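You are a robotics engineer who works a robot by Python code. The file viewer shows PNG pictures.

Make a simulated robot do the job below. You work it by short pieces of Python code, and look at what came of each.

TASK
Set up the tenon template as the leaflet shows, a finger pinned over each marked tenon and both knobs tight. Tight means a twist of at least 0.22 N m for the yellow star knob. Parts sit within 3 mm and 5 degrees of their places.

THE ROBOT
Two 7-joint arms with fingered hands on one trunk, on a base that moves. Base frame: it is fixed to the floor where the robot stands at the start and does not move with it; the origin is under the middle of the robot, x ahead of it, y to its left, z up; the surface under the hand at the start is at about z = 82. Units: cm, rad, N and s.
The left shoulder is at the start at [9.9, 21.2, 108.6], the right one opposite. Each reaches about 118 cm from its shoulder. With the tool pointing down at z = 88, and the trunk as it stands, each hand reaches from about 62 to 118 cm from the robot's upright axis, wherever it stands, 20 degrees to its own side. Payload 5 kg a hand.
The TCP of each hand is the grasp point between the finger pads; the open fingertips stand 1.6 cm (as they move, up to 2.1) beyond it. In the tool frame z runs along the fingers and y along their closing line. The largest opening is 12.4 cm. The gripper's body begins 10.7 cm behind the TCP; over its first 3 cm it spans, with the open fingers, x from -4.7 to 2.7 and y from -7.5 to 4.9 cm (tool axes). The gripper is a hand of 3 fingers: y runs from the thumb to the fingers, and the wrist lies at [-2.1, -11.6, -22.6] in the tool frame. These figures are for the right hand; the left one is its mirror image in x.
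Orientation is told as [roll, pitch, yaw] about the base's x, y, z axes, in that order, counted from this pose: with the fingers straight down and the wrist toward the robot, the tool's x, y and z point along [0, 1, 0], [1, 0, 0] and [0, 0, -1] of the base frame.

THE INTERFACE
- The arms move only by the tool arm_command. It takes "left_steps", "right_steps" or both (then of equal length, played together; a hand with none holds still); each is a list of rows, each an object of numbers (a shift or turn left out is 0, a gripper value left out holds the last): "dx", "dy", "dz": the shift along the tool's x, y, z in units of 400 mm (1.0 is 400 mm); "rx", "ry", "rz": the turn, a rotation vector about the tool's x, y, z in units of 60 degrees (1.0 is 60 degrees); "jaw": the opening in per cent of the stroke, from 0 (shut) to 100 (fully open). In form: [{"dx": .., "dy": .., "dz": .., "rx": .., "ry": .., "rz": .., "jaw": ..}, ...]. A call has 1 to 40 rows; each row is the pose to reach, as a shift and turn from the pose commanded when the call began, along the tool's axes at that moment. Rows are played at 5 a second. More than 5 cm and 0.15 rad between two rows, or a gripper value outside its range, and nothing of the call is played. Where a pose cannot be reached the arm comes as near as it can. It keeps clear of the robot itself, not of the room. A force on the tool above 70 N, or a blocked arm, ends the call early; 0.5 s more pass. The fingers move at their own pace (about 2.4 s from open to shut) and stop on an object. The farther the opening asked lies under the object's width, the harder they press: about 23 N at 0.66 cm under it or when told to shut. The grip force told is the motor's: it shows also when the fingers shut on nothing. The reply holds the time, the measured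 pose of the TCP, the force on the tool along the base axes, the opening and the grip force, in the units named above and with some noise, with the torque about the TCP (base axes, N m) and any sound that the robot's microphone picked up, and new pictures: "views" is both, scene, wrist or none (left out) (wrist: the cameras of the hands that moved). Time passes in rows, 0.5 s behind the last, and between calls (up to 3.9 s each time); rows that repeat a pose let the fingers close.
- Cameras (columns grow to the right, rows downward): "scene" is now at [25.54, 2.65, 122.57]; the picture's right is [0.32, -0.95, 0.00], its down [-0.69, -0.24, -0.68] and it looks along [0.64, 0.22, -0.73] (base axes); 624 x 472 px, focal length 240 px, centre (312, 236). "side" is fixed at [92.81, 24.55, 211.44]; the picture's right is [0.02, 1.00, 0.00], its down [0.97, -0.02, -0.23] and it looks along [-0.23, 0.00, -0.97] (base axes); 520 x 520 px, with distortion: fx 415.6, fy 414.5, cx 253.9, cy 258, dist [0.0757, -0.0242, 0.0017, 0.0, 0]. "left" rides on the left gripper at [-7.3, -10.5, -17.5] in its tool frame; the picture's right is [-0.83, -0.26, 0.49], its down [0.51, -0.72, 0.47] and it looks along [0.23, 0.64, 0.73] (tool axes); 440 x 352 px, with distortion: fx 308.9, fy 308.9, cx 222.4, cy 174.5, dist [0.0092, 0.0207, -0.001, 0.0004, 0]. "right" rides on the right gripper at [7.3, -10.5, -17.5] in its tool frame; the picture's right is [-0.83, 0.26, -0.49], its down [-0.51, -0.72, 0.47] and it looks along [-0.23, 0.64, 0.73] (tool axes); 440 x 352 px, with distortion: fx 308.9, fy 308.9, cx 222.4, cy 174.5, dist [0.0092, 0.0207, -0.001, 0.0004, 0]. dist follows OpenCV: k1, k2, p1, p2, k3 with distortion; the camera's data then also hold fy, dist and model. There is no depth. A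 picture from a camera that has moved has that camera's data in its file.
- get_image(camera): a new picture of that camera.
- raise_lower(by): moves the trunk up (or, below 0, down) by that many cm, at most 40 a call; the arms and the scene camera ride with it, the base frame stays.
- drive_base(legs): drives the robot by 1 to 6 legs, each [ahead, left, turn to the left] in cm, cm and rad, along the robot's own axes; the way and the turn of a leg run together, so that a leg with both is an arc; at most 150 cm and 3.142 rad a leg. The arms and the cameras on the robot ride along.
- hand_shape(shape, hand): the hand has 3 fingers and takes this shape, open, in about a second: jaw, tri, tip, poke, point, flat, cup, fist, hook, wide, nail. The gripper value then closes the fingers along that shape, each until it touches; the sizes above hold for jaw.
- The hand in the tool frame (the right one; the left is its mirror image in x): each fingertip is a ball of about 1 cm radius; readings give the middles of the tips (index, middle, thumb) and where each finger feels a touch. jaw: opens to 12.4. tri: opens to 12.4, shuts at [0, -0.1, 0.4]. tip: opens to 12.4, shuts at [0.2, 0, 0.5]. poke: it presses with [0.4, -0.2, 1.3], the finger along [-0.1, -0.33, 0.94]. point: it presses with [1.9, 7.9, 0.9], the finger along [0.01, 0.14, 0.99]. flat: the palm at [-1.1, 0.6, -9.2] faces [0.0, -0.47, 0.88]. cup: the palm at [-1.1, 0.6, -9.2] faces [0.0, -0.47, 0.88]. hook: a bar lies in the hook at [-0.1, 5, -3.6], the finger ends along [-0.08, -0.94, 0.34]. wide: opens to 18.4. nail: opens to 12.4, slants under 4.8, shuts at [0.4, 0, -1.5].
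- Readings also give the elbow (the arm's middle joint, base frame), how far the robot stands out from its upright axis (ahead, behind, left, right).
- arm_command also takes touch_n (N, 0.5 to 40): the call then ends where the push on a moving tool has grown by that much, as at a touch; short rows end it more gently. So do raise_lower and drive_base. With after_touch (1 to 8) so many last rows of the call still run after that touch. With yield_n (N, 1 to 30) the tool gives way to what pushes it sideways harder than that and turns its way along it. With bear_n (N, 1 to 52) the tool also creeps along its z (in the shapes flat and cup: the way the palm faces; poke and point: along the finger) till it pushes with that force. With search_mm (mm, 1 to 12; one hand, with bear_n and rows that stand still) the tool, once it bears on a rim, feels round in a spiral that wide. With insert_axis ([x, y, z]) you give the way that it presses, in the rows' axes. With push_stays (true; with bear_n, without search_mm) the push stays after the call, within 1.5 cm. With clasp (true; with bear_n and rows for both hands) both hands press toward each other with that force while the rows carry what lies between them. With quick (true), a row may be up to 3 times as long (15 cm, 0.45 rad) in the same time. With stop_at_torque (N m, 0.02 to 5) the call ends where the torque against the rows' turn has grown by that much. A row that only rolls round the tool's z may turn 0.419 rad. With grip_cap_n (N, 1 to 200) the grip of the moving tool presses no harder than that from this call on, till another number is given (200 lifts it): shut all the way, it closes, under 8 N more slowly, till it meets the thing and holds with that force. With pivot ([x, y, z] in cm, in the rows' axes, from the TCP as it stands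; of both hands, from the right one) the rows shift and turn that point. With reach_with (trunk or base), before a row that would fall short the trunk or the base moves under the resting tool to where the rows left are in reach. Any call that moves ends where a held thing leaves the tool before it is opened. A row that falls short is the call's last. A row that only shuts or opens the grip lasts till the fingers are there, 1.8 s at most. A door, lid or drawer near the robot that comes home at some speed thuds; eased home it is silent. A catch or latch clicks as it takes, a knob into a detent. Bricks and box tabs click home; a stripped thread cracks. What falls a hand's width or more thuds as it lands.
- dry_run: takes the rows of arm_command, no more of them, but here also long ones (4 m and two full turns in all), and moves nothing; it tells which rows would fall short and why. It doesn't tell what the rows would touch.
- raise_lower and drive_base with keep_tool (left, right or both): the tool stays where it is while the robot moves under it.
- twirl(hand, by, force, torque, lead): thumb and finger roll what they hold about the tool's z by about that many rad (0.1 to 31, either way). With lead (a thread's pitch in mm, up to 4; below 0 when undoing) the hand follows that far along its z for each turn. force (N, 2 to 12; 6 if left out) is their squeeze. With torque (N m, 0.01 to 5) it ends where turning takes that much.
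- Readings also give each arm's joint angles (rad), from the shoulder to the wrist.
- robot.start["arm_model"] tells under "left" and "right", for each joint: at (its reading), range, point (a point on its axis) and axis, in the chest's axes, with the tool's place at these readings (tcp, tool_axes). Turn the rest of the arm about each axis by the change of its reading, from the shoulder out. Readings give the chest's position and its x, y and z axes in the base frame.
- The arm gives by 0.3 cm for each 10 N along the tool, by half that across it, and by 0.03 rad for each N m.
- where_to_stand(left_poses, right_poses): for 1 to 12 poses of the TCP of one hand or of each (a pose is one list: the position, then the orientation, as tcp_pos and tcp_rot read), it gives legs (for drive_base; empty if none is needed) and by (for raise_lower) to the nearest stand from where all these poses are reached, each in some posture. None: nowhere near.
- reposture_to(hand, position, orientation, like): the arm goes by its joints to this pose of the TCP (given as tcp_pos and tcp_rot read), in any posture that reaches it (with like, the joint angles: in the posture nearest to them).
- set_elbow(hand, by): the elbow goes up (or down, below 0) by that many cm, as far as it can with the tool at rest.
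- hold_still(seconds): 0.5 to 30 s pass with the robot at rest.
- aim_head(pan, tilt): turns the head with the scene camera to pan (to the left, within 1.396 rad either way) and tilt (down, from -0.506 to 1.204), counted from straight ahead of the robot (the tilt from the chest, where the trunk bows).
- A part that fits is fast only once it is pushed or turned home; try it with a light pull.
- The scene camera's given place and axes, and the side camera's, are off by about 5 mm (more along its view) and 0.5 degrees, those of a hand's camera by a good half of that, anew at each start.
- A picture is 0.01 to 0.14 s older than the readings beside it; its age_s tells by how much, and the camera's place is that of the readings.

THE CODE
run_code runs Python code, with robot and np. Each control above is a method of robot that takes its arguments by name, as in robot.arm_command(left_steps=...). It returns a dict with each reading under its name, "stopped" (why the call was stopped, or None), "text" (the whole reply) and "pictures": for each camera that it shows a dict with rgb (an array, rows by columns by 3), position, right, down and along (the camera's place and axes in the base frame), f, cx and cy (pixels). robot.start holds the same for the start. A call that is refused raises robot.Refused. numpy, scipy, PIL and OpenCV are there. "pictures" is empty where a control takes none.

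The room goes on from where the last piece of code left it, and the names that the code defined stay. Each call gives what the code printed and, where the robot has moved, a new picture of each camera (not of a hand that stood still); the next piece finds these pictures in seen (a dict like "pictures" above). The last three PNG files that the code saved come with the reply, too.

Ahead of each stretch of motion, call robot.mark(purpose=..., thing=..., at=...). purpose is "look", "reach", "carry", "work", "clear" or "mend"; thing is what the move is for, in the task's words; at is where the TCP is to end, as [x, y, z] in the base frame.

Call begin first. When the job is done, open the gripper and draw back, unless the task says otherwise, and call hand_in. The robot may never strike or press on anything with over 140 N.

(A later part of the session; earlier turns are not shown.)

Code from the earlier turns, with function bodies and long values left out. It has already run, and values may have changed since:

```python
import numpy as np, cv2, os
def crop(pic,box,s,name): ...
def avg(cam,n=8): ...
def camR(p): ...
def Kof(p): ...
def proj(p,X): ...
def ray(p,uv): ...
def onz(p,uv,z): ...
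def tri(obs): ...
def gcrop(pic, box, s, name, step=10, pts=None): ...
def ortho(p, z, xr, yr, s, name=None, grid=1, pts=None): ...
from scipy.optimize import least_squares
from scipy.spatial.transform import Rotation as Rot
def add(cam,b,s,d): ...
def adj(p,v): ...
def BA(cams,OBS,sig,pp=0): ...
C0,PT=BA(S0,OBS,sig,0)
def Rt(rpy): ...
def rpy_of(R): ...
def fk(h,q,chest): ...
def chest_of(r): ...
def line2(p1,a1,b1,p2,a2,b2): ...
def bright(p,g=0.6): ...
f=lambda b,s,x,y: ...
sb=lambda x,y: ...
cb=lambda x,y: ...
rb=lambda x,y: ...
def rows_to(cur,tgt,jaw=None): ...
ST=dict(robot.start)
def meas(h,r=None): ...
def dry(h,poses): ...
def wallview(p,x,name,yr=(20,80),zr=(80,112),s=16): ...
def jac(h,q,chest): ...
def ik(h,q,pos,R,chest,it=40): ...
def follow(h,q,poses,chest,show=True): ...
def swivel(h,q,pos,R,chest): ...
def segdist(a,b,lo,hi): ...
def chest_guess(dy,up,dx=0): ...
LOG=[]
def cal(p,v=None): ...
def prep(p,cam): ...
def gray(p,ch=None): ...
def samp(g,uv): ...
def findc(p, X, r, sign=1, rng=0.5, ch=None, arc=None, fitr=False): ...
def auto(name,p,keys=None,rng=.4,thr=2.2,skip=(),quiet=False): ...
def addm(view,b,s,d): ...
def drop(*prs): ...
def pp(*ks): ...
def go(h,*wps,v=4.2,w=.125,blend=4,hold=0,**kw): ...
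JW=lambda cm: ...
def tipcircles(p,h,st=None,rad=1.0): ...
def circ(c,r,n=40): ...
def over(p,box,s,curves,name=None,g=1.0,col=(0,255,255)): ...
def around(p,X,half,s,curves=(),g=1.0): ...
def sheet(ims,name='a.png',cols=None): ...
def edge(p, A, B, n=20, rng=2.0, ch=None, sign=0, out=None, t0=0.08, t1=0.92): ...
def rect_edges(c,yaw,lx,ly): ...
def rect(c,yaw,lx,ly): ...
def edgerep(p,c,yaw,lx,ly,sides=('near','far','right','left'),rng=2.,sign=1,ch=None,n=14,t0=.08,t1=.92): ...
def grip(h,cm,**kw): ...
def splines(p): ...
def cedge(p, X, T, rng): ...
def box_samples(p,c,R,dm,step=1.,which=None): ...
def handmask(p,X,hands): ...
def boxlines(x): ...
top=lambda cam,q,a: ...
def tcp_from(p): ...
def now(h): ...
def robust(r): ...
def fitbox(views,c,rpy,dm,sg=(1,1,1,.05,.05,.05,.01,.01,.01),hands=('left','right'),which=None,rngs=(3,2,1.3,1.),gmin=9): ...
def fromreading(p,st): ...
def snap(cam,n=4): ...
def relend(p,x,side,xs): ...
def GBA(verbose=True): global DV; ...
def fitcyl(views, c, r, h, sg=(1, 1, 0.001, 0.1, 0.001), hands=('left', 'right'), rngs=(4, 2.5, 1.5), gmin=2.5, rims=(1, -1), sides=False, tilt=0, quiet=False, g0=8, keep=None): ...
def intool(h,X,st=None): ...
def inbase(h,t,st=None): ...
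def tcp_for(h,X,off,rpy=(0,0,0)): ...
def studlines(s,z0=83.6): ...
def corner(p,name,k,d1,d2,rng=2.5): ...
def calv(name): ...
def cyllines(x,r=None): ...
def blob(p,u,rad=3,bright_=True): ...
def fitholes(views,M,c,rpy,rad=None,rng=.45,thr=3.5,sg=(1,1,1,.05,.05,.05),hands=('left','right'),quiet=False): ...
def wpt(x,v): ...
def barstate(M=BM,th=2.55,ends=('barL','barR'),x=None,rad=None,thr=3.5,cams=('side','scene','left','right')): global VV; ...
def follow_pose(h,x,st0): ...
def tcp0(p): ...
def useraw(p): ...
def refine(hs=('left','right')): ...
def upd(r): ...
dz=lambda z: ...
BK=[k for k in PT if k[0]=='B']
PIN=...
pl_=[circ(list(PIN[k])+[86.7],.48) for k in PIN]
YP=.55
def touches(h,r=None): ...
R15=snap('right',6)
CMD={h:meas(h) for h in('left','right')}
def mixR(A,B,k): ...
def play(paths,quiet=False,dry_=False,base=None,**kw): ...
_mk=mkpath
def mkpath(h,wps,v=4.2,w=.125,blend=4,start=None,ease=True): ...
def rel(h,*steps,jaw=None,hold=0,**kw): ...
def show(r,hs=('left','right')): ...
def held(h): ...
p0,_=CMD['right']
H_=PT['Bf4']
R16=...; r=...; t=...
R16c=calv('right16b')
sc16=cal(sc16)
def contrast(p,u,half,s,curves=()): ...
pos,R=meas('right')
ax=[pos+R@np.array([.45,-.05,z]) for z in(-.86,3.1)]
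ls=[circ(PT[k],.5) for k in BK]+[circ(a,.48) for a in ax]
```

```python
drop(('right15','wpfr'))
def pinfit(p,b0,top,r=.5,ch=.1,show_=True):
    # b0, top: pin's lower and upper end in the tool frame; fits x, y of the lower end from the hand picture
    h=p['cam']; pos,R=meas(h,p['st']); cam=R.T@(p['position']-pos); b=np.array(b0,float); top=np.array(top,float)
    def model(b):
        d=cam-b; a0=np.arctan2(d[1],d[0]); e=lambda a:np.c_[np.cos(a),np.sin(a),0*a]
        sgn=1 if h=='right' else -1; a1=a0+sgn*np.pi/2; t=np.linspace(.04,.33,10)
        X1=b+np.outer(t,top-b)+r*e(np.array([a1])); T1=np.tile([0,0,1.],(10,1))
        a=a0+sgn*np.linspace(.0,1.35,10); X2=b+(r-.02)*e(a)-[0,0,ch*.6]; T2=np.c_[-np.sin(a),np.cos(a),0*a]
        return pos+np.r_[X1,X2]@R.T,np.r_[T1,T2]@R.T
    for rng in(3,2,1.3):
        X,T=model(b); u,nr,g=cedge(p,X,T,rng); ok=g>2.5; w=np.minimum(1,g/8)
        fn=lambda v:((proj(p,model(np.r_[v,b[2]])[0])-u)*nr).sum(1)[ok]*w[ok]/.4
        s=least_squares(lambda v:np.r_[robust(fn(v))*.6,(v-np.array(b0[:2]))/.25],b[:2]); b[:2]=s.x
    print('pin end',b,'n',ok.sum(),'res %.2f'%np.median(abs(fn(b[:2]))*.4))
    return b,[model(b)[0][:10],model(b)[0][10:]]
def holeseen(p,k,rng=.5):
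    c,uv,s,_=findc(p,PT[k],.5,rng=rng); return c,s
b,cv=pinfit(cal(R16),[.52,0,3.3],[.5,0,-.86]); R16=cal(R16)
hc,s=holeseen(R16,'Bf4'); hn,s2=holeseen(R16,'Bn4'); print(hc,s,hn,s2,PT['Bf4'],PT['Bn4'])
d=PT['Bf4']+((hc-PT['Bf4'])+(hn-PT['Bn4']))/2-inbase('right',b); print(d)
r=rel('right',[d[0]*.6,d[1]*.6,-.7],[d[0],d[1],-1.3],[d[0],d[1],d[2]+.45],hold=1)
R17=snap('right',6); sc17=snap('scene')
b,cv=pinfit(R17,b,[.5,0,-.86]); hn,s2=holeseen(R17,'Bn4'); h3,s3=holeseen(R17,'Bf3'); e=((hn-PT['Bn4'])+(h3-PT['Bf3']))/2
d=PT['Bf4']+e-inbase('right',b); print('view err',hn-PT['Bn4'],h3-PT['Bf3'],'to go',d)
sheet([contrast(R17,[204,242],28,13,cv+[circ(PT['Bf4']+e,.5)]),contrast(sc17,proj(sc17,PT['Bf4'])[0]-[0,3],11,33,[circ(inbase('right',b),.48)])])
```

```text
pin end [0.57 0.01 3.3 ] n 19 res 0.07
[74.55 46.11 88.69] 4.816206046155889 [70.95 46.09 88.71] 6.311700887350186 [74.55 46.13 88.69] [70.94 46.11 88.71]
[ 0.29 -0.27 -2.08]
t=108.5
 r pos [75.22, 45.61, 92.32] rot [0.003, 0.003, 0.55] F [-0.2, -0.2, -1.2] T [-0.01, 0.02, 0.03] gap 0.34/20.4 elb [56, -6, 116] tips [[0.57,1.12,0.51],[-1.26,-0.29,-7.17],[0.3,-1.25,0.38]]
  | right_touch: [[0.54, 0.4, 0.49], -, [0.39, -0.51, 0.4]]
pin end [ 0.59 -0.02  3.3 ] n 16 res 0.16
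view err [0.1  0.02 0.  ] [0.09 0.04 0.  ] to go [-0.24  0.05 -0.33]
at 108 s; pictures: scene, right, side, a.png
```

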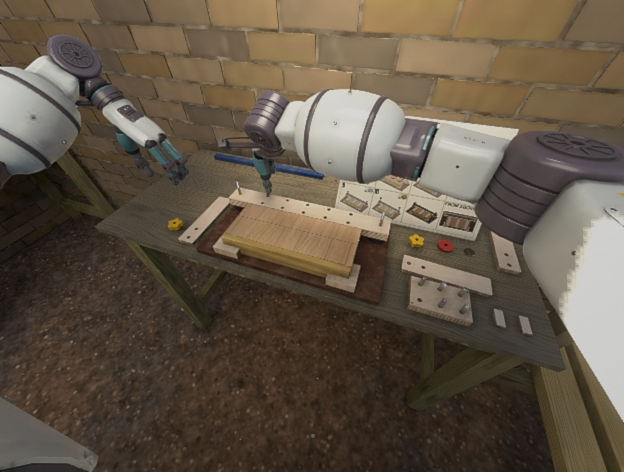

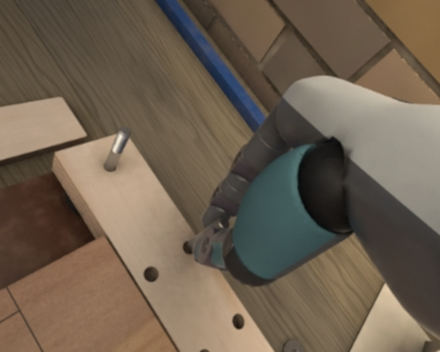

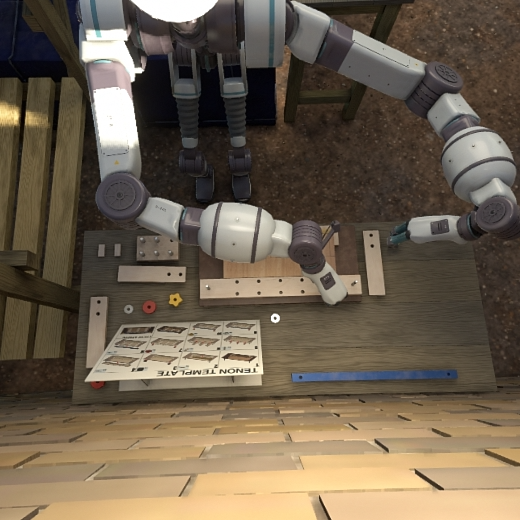

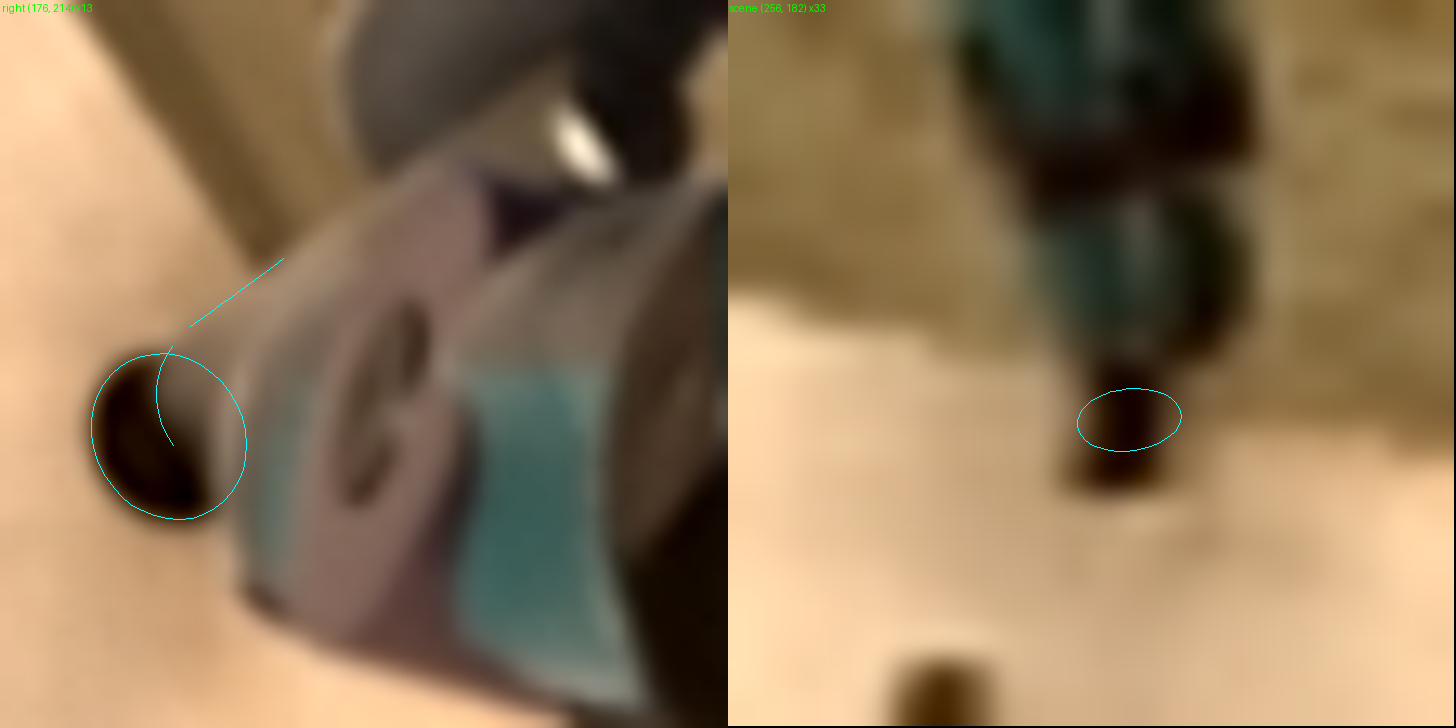

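```python
robot.mark(purpose='work',thing='pin',at=[74.9,45.65,90.4])
a=np.array([d[0]*.9,d[1],0])
r=rel('right',*[a+[0,0,-z] for z in(.05,.25,.45,.7,1.0,1.3,1.6,1.9)],hold=1,touch_n=5)
R17=snap('right',4); sc17=snap('scene')
sheet([contrast(R17,[204,242],28,11),contrast(sc17,proj(sc17,PT['Bf4'])[0]-[0,3],11,28)])
```

```text
t=110.1 STOP: stopped in row 6 (right hand): the force on the tool changed by as muc
 r pos [74.74, 45.64, 91.99] rot [0.004, 0.002, 0.55] F [-0.2, -0.1, 1.6] T [-0.03, -0.01, 0.02] gap 0.35/19.8 elb [56, -5, 116] tips [[0.57,1.13,0.57],[-1.26,-0.29,-7.17],[0.46,-1.21,0.32]]
  | right_touch: [[0.43, 0.47, 0.48], -, [0.37, -0.53, 0.44]]
at 110 s; pictures: scene, right, side, a.png
```

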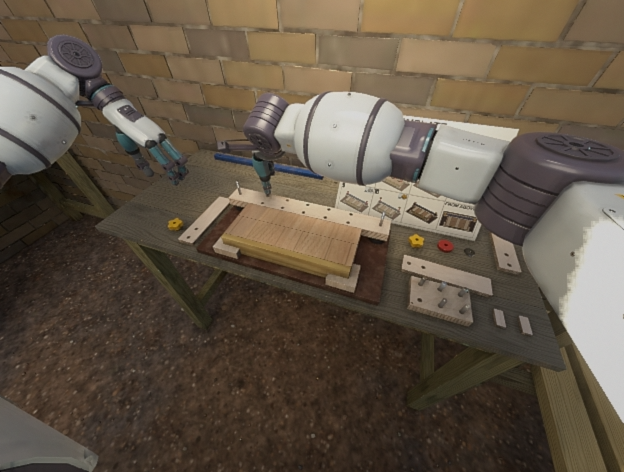

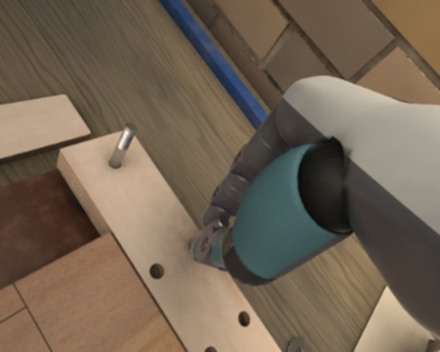

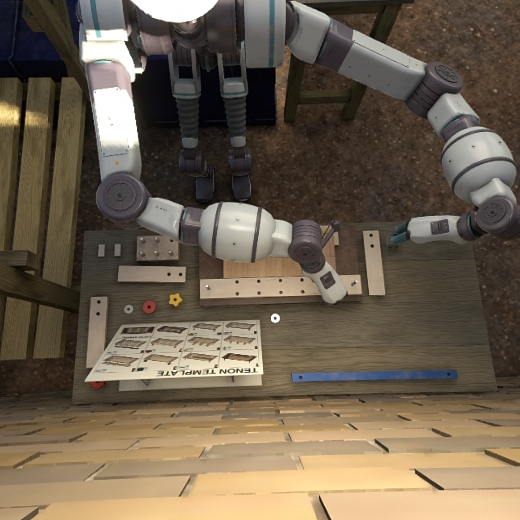

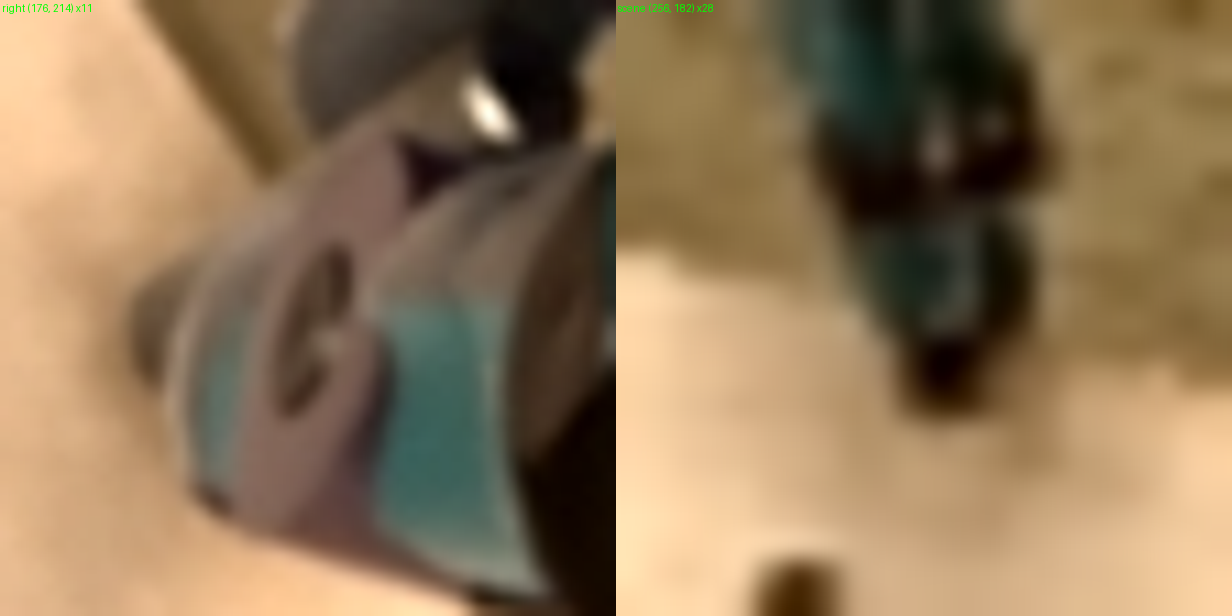

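```python
hn,s2=holeseen(R17,'Bn4'); h3,s3=holeseen(R17,'Bf3'); e=((hn-PT['Bn4'])+(h3-PT['Bf3']))/2
print('to go',PT['Bf4']+e-inbase('right',b))
r=rel('right',(0,0,0),hold=2,bear_n=10,search_mm=3)
R17=snap('right',4); sc17=snap('scene')
sheet([contrast(R17,[204,242],28,11),contrast(sc17,proj(sc17,PT['Bf4'])[0]-[0,3],11,28)])
```

```text
to go [ 0.08 -0.02 -0.  ]
t=115.5 STOP: stopped in row 3 (right hand): it sank and bears again, or is held fro
 r pos [74.82, 45.68, 90.42] rot [0.014, -0.023, 0.552] F [-1.4, -0.3, 2.1] T [0.0, -0.02, 0.04] gap 0.38/19.7 elb [56, -6, 115] tips [[0.47,1.12,0.52],[-1.26,-0.29,-7.17],[0.36,-1.36,0.47]]
  | right_mean force: [-0.04, -0.34, 4.01] | right_touch: [[0.66, 0.54, 0.63], -, [0.36, -0.62, 0.5]] | the right tool went since the first touch: [0.04, 0.08, -1.47]
at 115 s; pictures: scene, right, side, a.png
```

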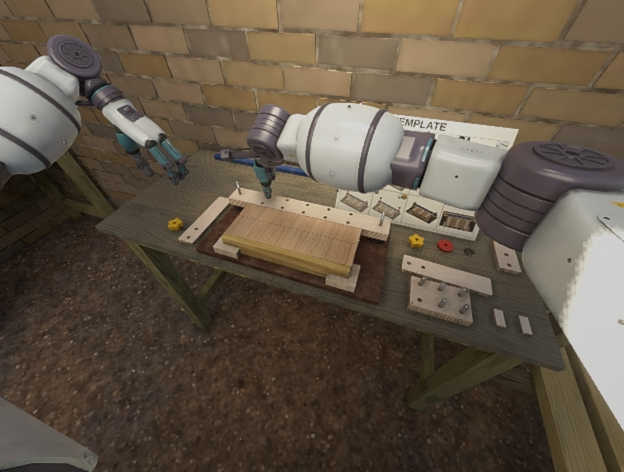

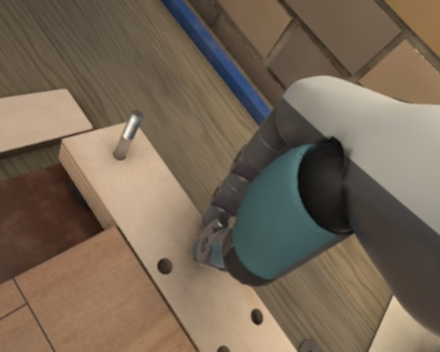

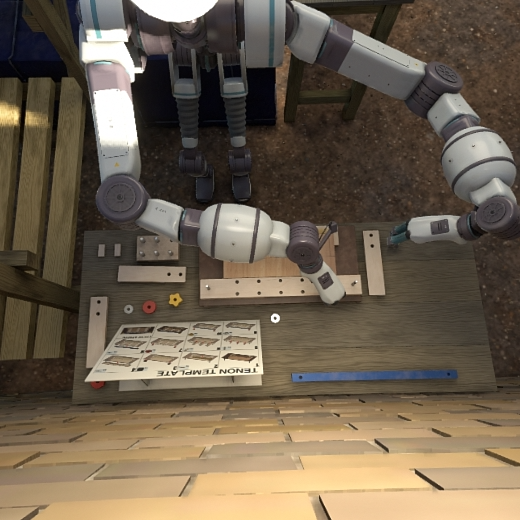

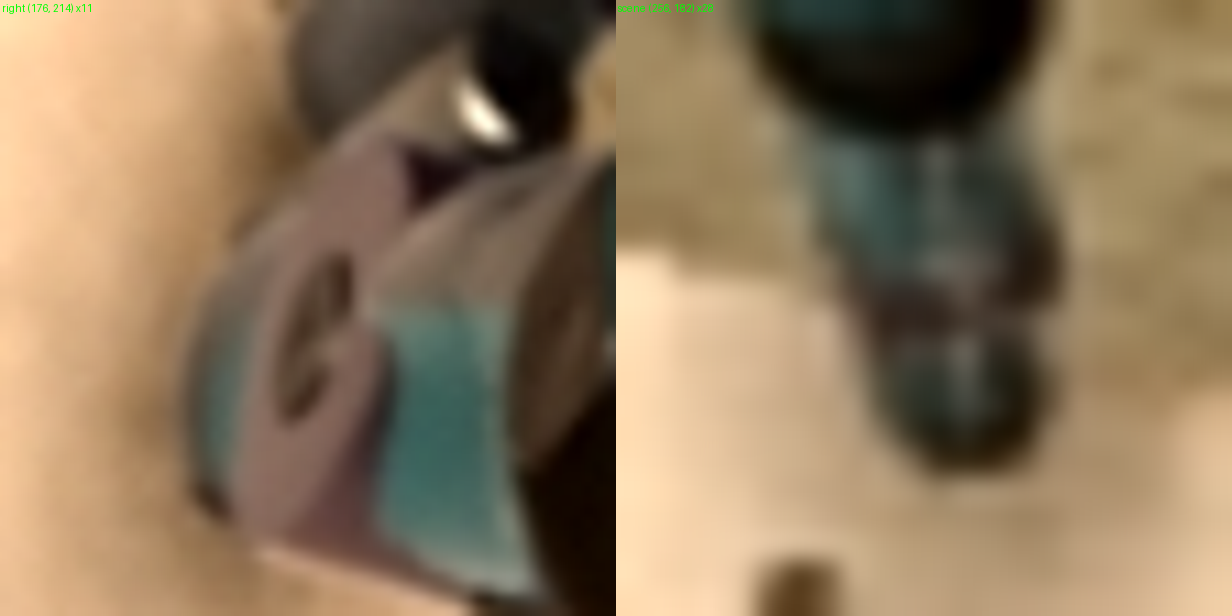

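```python
robot.mark(purpose='clear',thing='pin',at=[74.8,45.7,94])
pos,R=CMD['right']
r=play({'right':[(pos+[0,0,.15],R,JW(2.0))]*2+mkpath('right',[([pos[0],pos[1],94.5],[0,0,YP])],v=2,start=(pos+[0,0,.15],R))})
R18=snap('right',6); sc18=snap('scene')
auto('right18',R18,keys=['Bn4','Bf3','Bn3'],thr=4)
ls=[circ(PT['Bf4']+[0,0,z],.48) for z in(0,2.5)]
sheet([contrast(R18,proj(R18,PT['Bf4']+[0,0,1.5])[0],28,11,ls),contrast(sc18,proj(sc18,PT['Bf4'])[0]-[0,4],11,28,ls)])
```

```text
t=117.1
 r pos [74.91, 45.91, 94.46] rot [-0.004, -0.001, 0.552] F [0.1, 0.4, -0.3] T [0.03, 0.03, 0.01] gap 2.01/0.0 elb [55, -5, 118] tips [[0.23,1.93,0.51],[-1.22,-0.42,-5.84],[0.04,-2.14,0.37]]
right18 Bn4(0.04,0.08|6.2) Bf3(0.03,0.08|7.2)
at 117 s; pictures: scene, right, side, a.png
```

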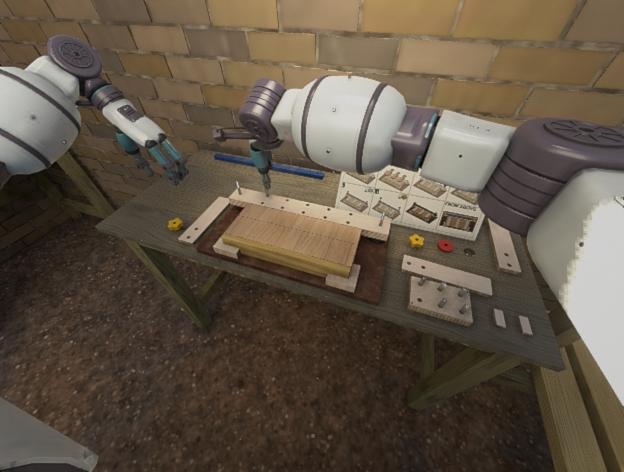

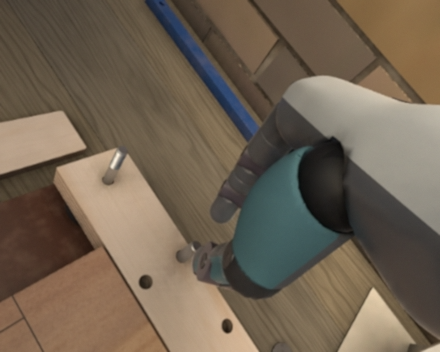

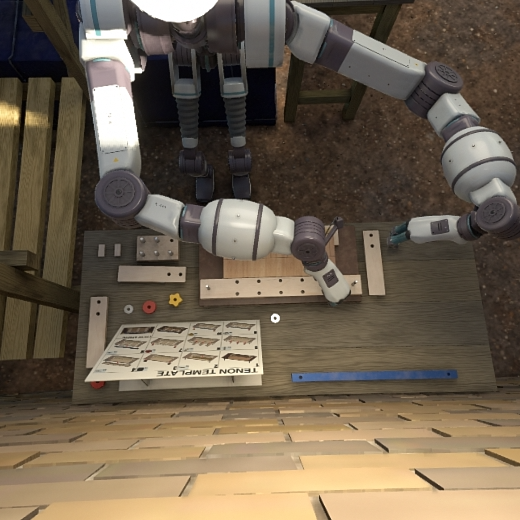

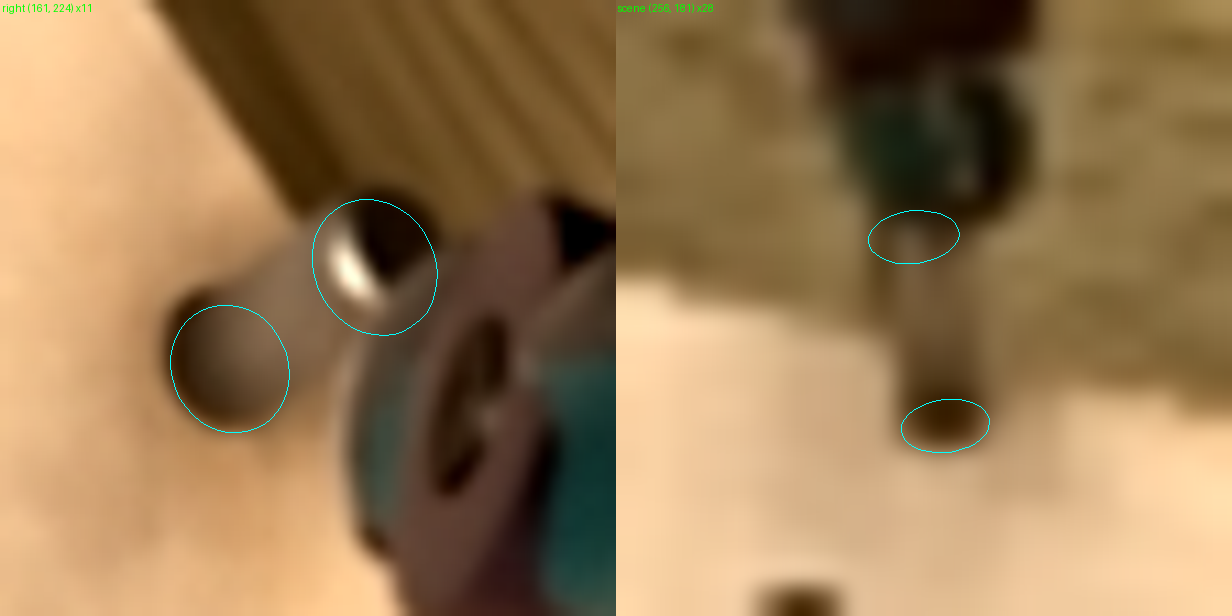

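```python
def pin_pick(k,first):
    t=tcp_for('right',list(PIN[k])+[86.4],[.25,0,0],[0,0,YP])
    robot.mark(purpose='reach',thing='pin',at=t.round(1).tolist())
    r=go('right',*first,([t[0]+1,t[1]+3,96.5],[0,0,YP],JW(2.0)),([t[0],t[1],92.5],[0,0,YP]),([t[0],t[1],88.7],[0,0,YP]),quiet=True)
    e=t-meas('right')[0]; e[2]=t[2]-(meas('right')[0][2]+CMD['right'][0][2])/2
    e[:2]*=.7
    r=rel('right',[e[0],e[1],e[2]*.3],[e[0],e[1],e[2]*.7],e,quiet=True)
    if any(t_ is not None for t_ in touches('right')): show(r,('right',))
    r=grip('right',0,grip_cap_n=13); print('aim',t)
    return meas('right')[0][2]-82.52
def pin_carry(k,tipz):
    p0,_=CMD['right']; H_=PT[k]
    robot.mark(purpose='carry',thing='pin',at=[float(H_[0]),float(H_[1]),90.9])
    r=rel('right',(0,0,.5),(0,0,1.3),(0,0,2.4),quiet=True)
    if not held('right'): show(r,('right',)); return None
    tc=touches('right'); c=(tc[0]+tc[2])/2
    t=tcp_for('right',[H_[0],H_[1],H_[2]+1.6],[c[0]+.1,0,tipz],[0,0,YP])
    r=go('right',([p0[0],p0[1],97],[0,0,YP]),([(p0[0]+t[0])/2,max(10,(p0[1]+t[1])/2),99.5],[0,0,YP]),([t[0],t[1],98],[0,0,YP]),(t,[0,0,YP]),blend=3)
    if not held('right'): return None
    tc=touches('right'); c=(tc[0]+tc[2])/2
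    p=snap('right',6); b,cv=pinfit(p,[c[0]+.08,c[1]+.04,tipz],[c[0],c[1],tipz-4.17])
    es=[]
    for q in BK:
        u=proj(p,PT[q])[0]
        if q in FILLED or q==k or not(8<u[0]<432 and 8<u[1]<344) or np.linalg.norm(PT[q]-H_)>8 or not handmask(p,PT[q][None],('right',))[0]: continue
        cc,s=holeseen(p,q)
        if s>4.5: es.append(cc-PT[q])
    e=np.median(es,0) if es else np.zeros(3); d=H_+e-inbase('right',b); print('view err',np.round(es,2).tolist(),'to go',d)
    return b,d,contrast(p,[204,242],30,9,cv+[circ(H_+e,.5)])
FILLED={'Bf4'}
tipz=pin_pick('pn1',[([72,40,98],[0,0,YP])])
o=pin_carry('Bf2',tipz)
if o: b,d,im=o; im.save('a.png')
```

```text
t=123.4
 r pos [56.56, -5.27, 86.42] rot [-0.004, -0.0, 0.552] F [-0.3, 0.3, -0.2] T [0.04, 0.02, 0.0] gap 0.38/12.8 elb [30, -53, 115] tips [[0.4,0.97,0.57],[-1.18,-0.54,-6.39],[-0.01,-1.37,0.39]]
  | right_mean force: [-0.01, -0.09, 0.17] | right_touch: [[0.39, 0.33, 0.53], -, [0.3, -0.5, 0.33]]
aim [56.48 -5.22 86.4 ]
t=127.9
 r pos [74.83, 32.67, 94.43] rot [-0.001, 0.001, 0.542] F [0.7, -0.3, 0.0] T [0.02, -0.01, 0.03] gap 0.37/13.6 elb [55, -18, 117] tips [[0.44,0.93,0.62],[-1.12,-0.32,-7.12],[0.12,-1.34,0.28]]
  | right_touch: [[0.53, 0.36, 0.51], -, [0.42, -0.57, 0.37]]
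pin end [ 0.5  -0.08  3.9 ] n 18 res 0.25
view err [[-0.06, 0.07, 0.0], [-0.05, 0.1, 0.0], [-0.04, 0.11, 0.0]] to go [ 0.04  0.16 -1.83]
at 128 s; pictures: scene, right, side, a.png
```

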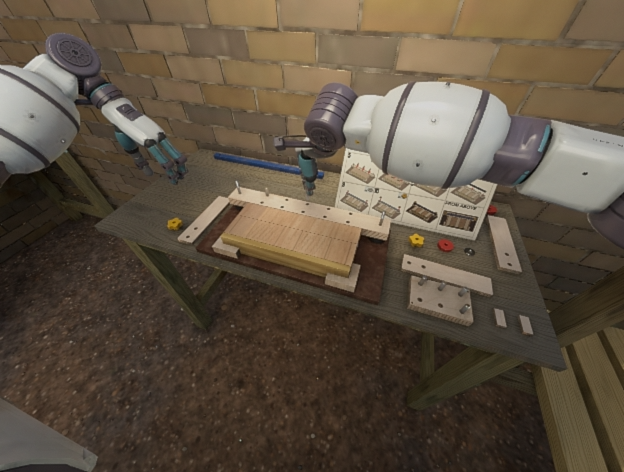

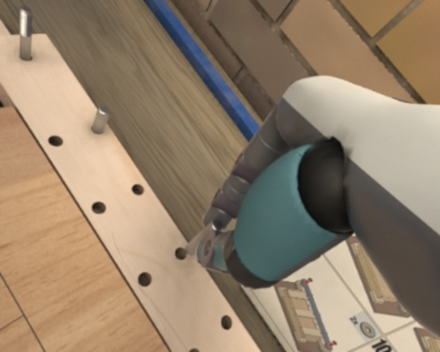

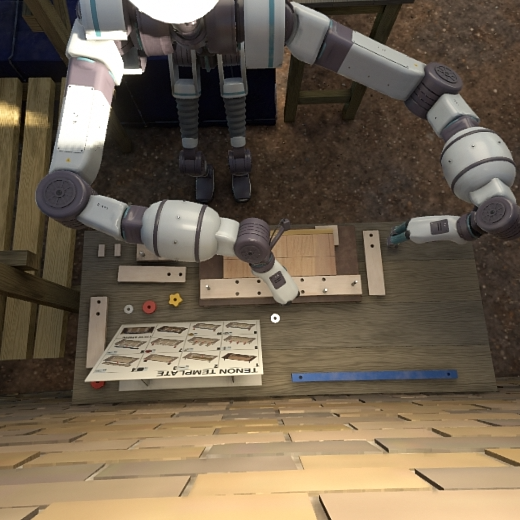

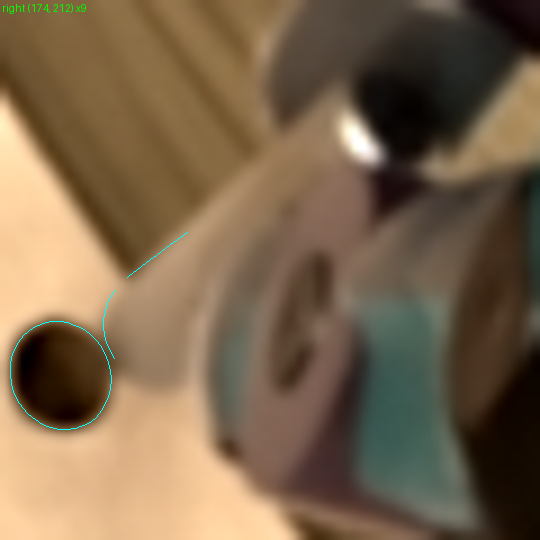

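```python
def pin_insert(k,b,d):
    H_=PT[k]; robot.mark(purpose='work',thing='pin',at=[float(H_[0]),float(H_[1]),float(H_[2]-1.65+b[2])])
    a=np.array([d[0],d[1],0]); z0=-d[2]
    r=rel('right',*[a+[0,0,-z] for z in np.r_[z0*.3,z0*.6,z0-.3,z0-.05,z0+.2,z0+.5,z0+.9,z0+1.3,z0+1.6,z0+1.85,z0+2.1,z0+2.3]],hold=1,touch_n=6)
    dep=H_[2]-(meas('right')[0][2]-b[2]); print('depth %.2f'%dep)
    if dep<1.3:
        r=rel('right',(0,0,0),hold=2,bear_n=10,search_mm=3); dep=H_[2]-(meas('right')[0][2]-b[2]); print('depth %.2f'%dep)
    return dep
dep=pin_insert('Bf2',b,d)
```

```text
t=130.8 STOP: stopped in row 12 (right hand): the force on the tool changed by as mu
 r pos [74.92, 32.79, 90.93] rot [-0.003, 0.002, 0.543] F [0.9, -1.3, 0.4] T [-0.01, -0.03, 0.0] gap 0.38/13.0 elb [55, -18, 115] tips [[0.3,0.82,0.51],[-1.12,-0.32,-7.12],[0.11,-1.44,0.43]]
  | right_touch: [[0.45, 0.31, 0.62], -, [0.44, -0.58, 0.41]]
depth 1.68
at 131 s; pictures: scene, right, side
```

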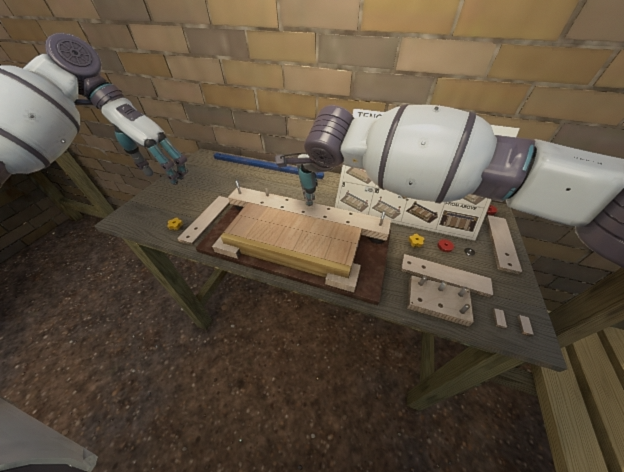

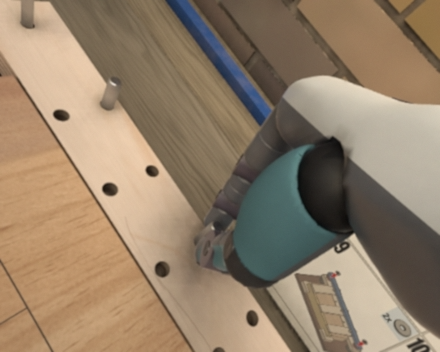

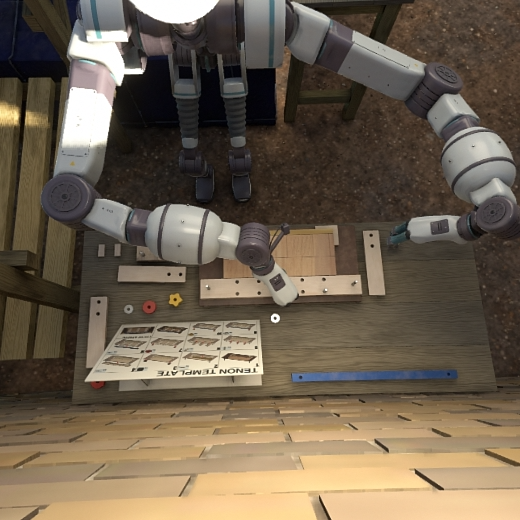

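```python
z0=meas('right')[0][2]
r=rel('right',(0,0,0),hold=6,bear_n=12)
r=rel('right',(0,0,.25),(0,0,.45),(0,0,.6),(0,0,.7),hold=2,touch_n=18)
print(z0)
```

```text
t=132.6
 r pos [74.91, 32.76, 90.59] rot [-0.001, -0.001, 0.544] F [0.6, -2.9, 9.9] T [0.01, 0.03, 0.03] gap 0.44/13.3 elb [55, -18, 115] tips [[0.3,0.82,0.51],[-1.12,-0.32,-7.12],[0.11,-1.44,0.43]]
  | right_mean force: [0.65, -2.2, 8.46] | right_touch: [[0.41, 0.18, 0.52], -, [0.44, -0.58, 0.41]]
t=133.9
 r pos [74.93, 32.75, 90.69] rot [-0.003, 0.003, 0.543] F [0.8, -2.7, -1.7] T [-0.05, -0.03, 0.03] gap 0.42/12.7 elb [55, -18, 116] tips [[0.3,0.82,0.51],[-1.12,-0.32,-7.12],[0.11,-1.44,0.43]]
  | right_mean force: [0.58, -2.28, -0.97] | right_touch: [[0.5, 0.29, 0.44], -, [0.39, -0.57, 0.38]]
90.928
at 134 s; pictures: scene, side
```

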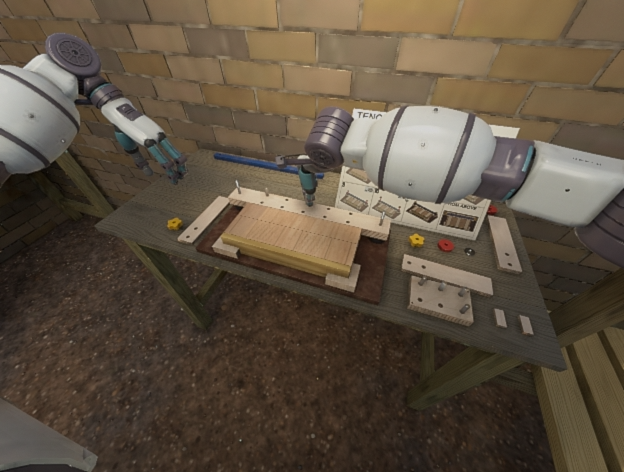

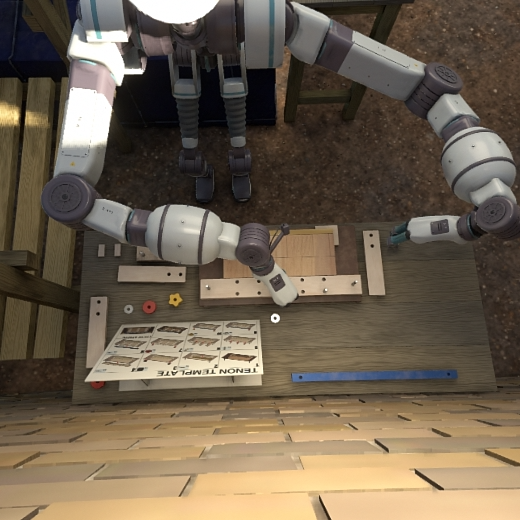

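```python
import glob
R19=snap('right',6); sc19=snap('scene')
fs=sorted(glob.glob('pics/*_right.png'),key=os.path.getmtime); 
old=prev_seen=None
print(list(seen.keys()))
ims=[im]
ims.append(contrast(R19,[204,242],30,9))
ims.append(contrast(R19,proj(R19,PT['Bf4']+[0,0,1.3])[0],30,9,[circ(PT['Bf4']+[0,0,z],.48) for z in(0,2.5)]))
sheet(ims)
```

```text
['scene', 'right', 'left', 'side']
at 134 s; pictures: a.png
```

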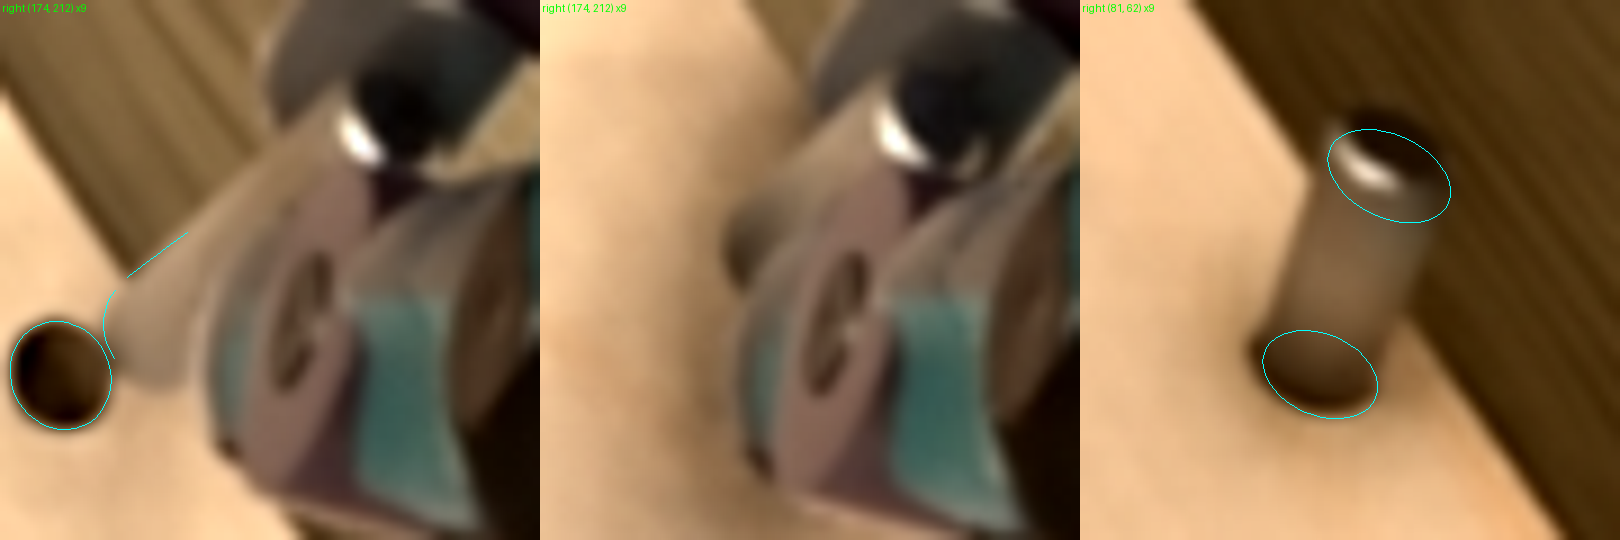

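```python
r=rel('right',(0,-.08,0),jaw=0,hold=9,bear_n=22,grip_cap_n=30)
R19b=snap('right',6)
sheet([contrast(R19,[204,242],30,9),contrast(R19b,[204,242],30,9)])
for p in(R19,R19b): print([ (holeseen(p,k)[0]-PT[k]).round(2).tolist() for k in('Bn2','Bn3','Bf3','Bf1')])
```

```text
t=136.4
 r pos [75.21, 32.8, 90.29] rot [0.007, -0.01, 0.548] F [8.6, 2.1, 21.3] T [0.23, -0.03, -0.08] gap 0.15/23.2 elb [55, -18, 115] tips [[0.36,0.41,0.34],[-1.22,-0.37,-7.03],[-0.45,-0.27,-0.03]]
  | right_mean force: [7.67, 0.51, 18.8] | right_touch: [[0.48, 0.38, 0.9], -, -]
[[-0.02, 0.05, 0.0], [-0.02, 0.07, 0.0], [-0.02, 0.08, 0.0], [-0.03, 0.07, 0.0]]
[[-0.07, 0.0, 0.0], [-0.08, 0.04, 0.0], [-0.08, 0.05, 0.0], [-0.07, 0.03, 0.0]]
at 136 s; pictures: scene, right, side, a.png
```

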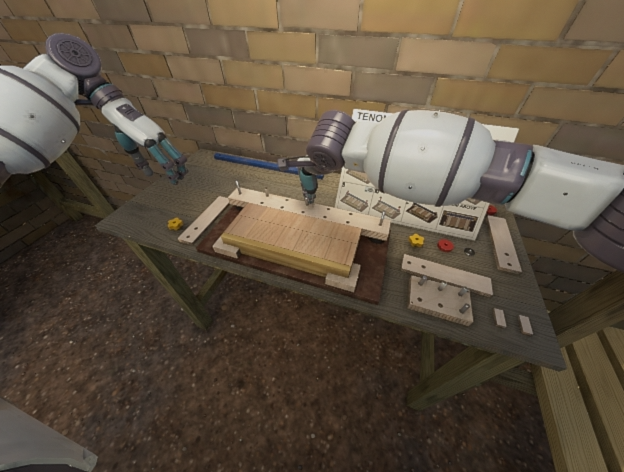

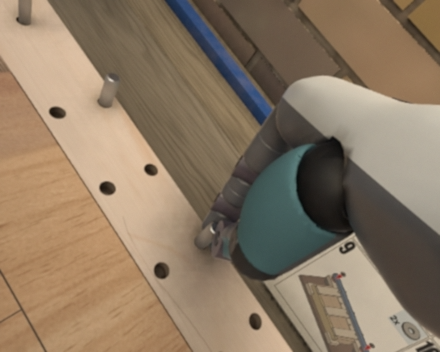

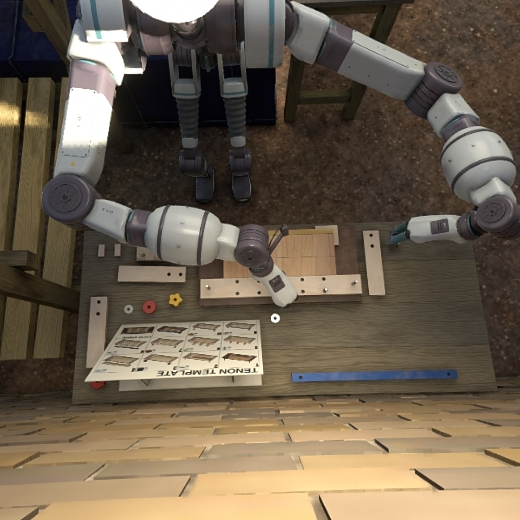

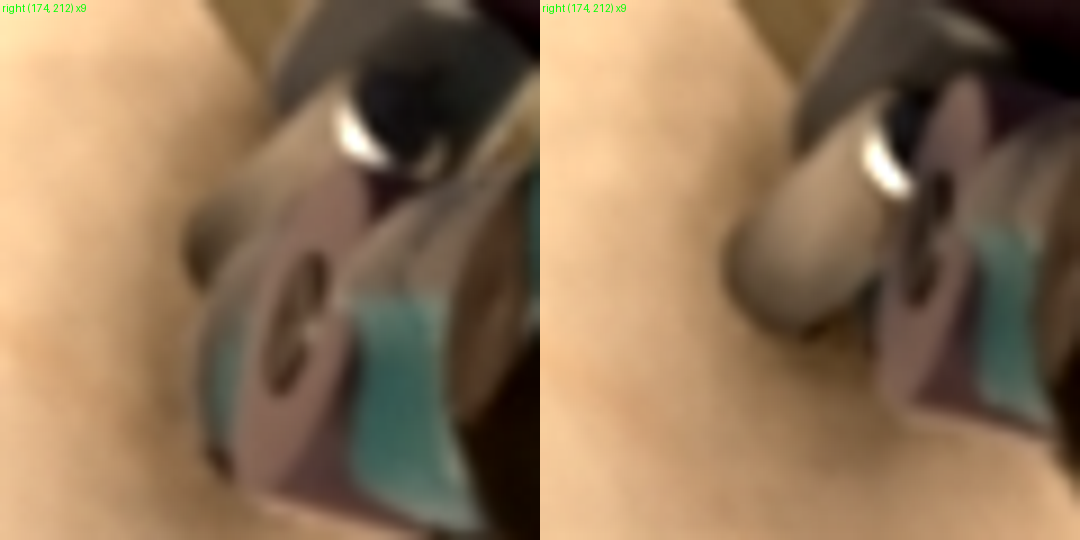

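```python
FILLED.add('Bf2')
robot.mark(purpose='clear',thing='pin',at=[74.9,32.7,94.5])
pos,R=meas('right'); CMD['right']=(CMD['right'][0],CMD['right'][1]); c0=CMD['right'][0]; top=np.array([74.95,32.75,90.7])
r=play({'right':[(top,Rt([0,0,YP]),JW(2.0))]*3+mkpath('right',[([top[0],top[1],94.3],[0,0,YP])],v=2,start=(top,Rt([0,0,YP])))})
R20=snap('right',6); sc20=snap('scene',6)
auto('right20',R20,keys=['Bn4','Bf3','Bn3','Bn2','Bf1','Bn1'],thr=4); GBA(False); R20=calv('right20')
def pinrings(k,hs=(0,2.0,2.5)): return [circ(PT[k]+[0,0,z],.42 if z else .5) for z in hs]
sheet([contrast(R20,proj(R20,PT[k]+[0,0,1.3])[0],22,12,pinrings(k)) for k in('Bf2','Bf4')]+[contrast(sc20,proj(sc20,PT[k]+[0,0,1.3])[0],8,33,pinrings(k)) for k in('Bf2','Bf4')],cols=2)
```

```text
t=138.2
 r pos [74.87, 32.83, 93.61] rot [-0.007, 0.01, 0.548] F [-0.5, 0.5, 0.2] T [0.0, -0.02, -0.01] gap 2.19/0.0 elb [55, -18, 118] tips [[0.23,2.0,0.46],[-1.26,-0.43,-5.72],[0.08,-2.06,0.44]]
right20 Bn4(-0.07,0.10|7.7) Bf3(-0.06,0.11|7.1) Bn3(-0.06,0.09|7.7) Bn2(-0.05,0.06|6.7) Bf1(-0.04,0.08|7.1)
cost 78 n 1094 bad [] abs sd [0.11 0.1  0.13]
at 138 s; pictures: scene, right, side, a.png
```

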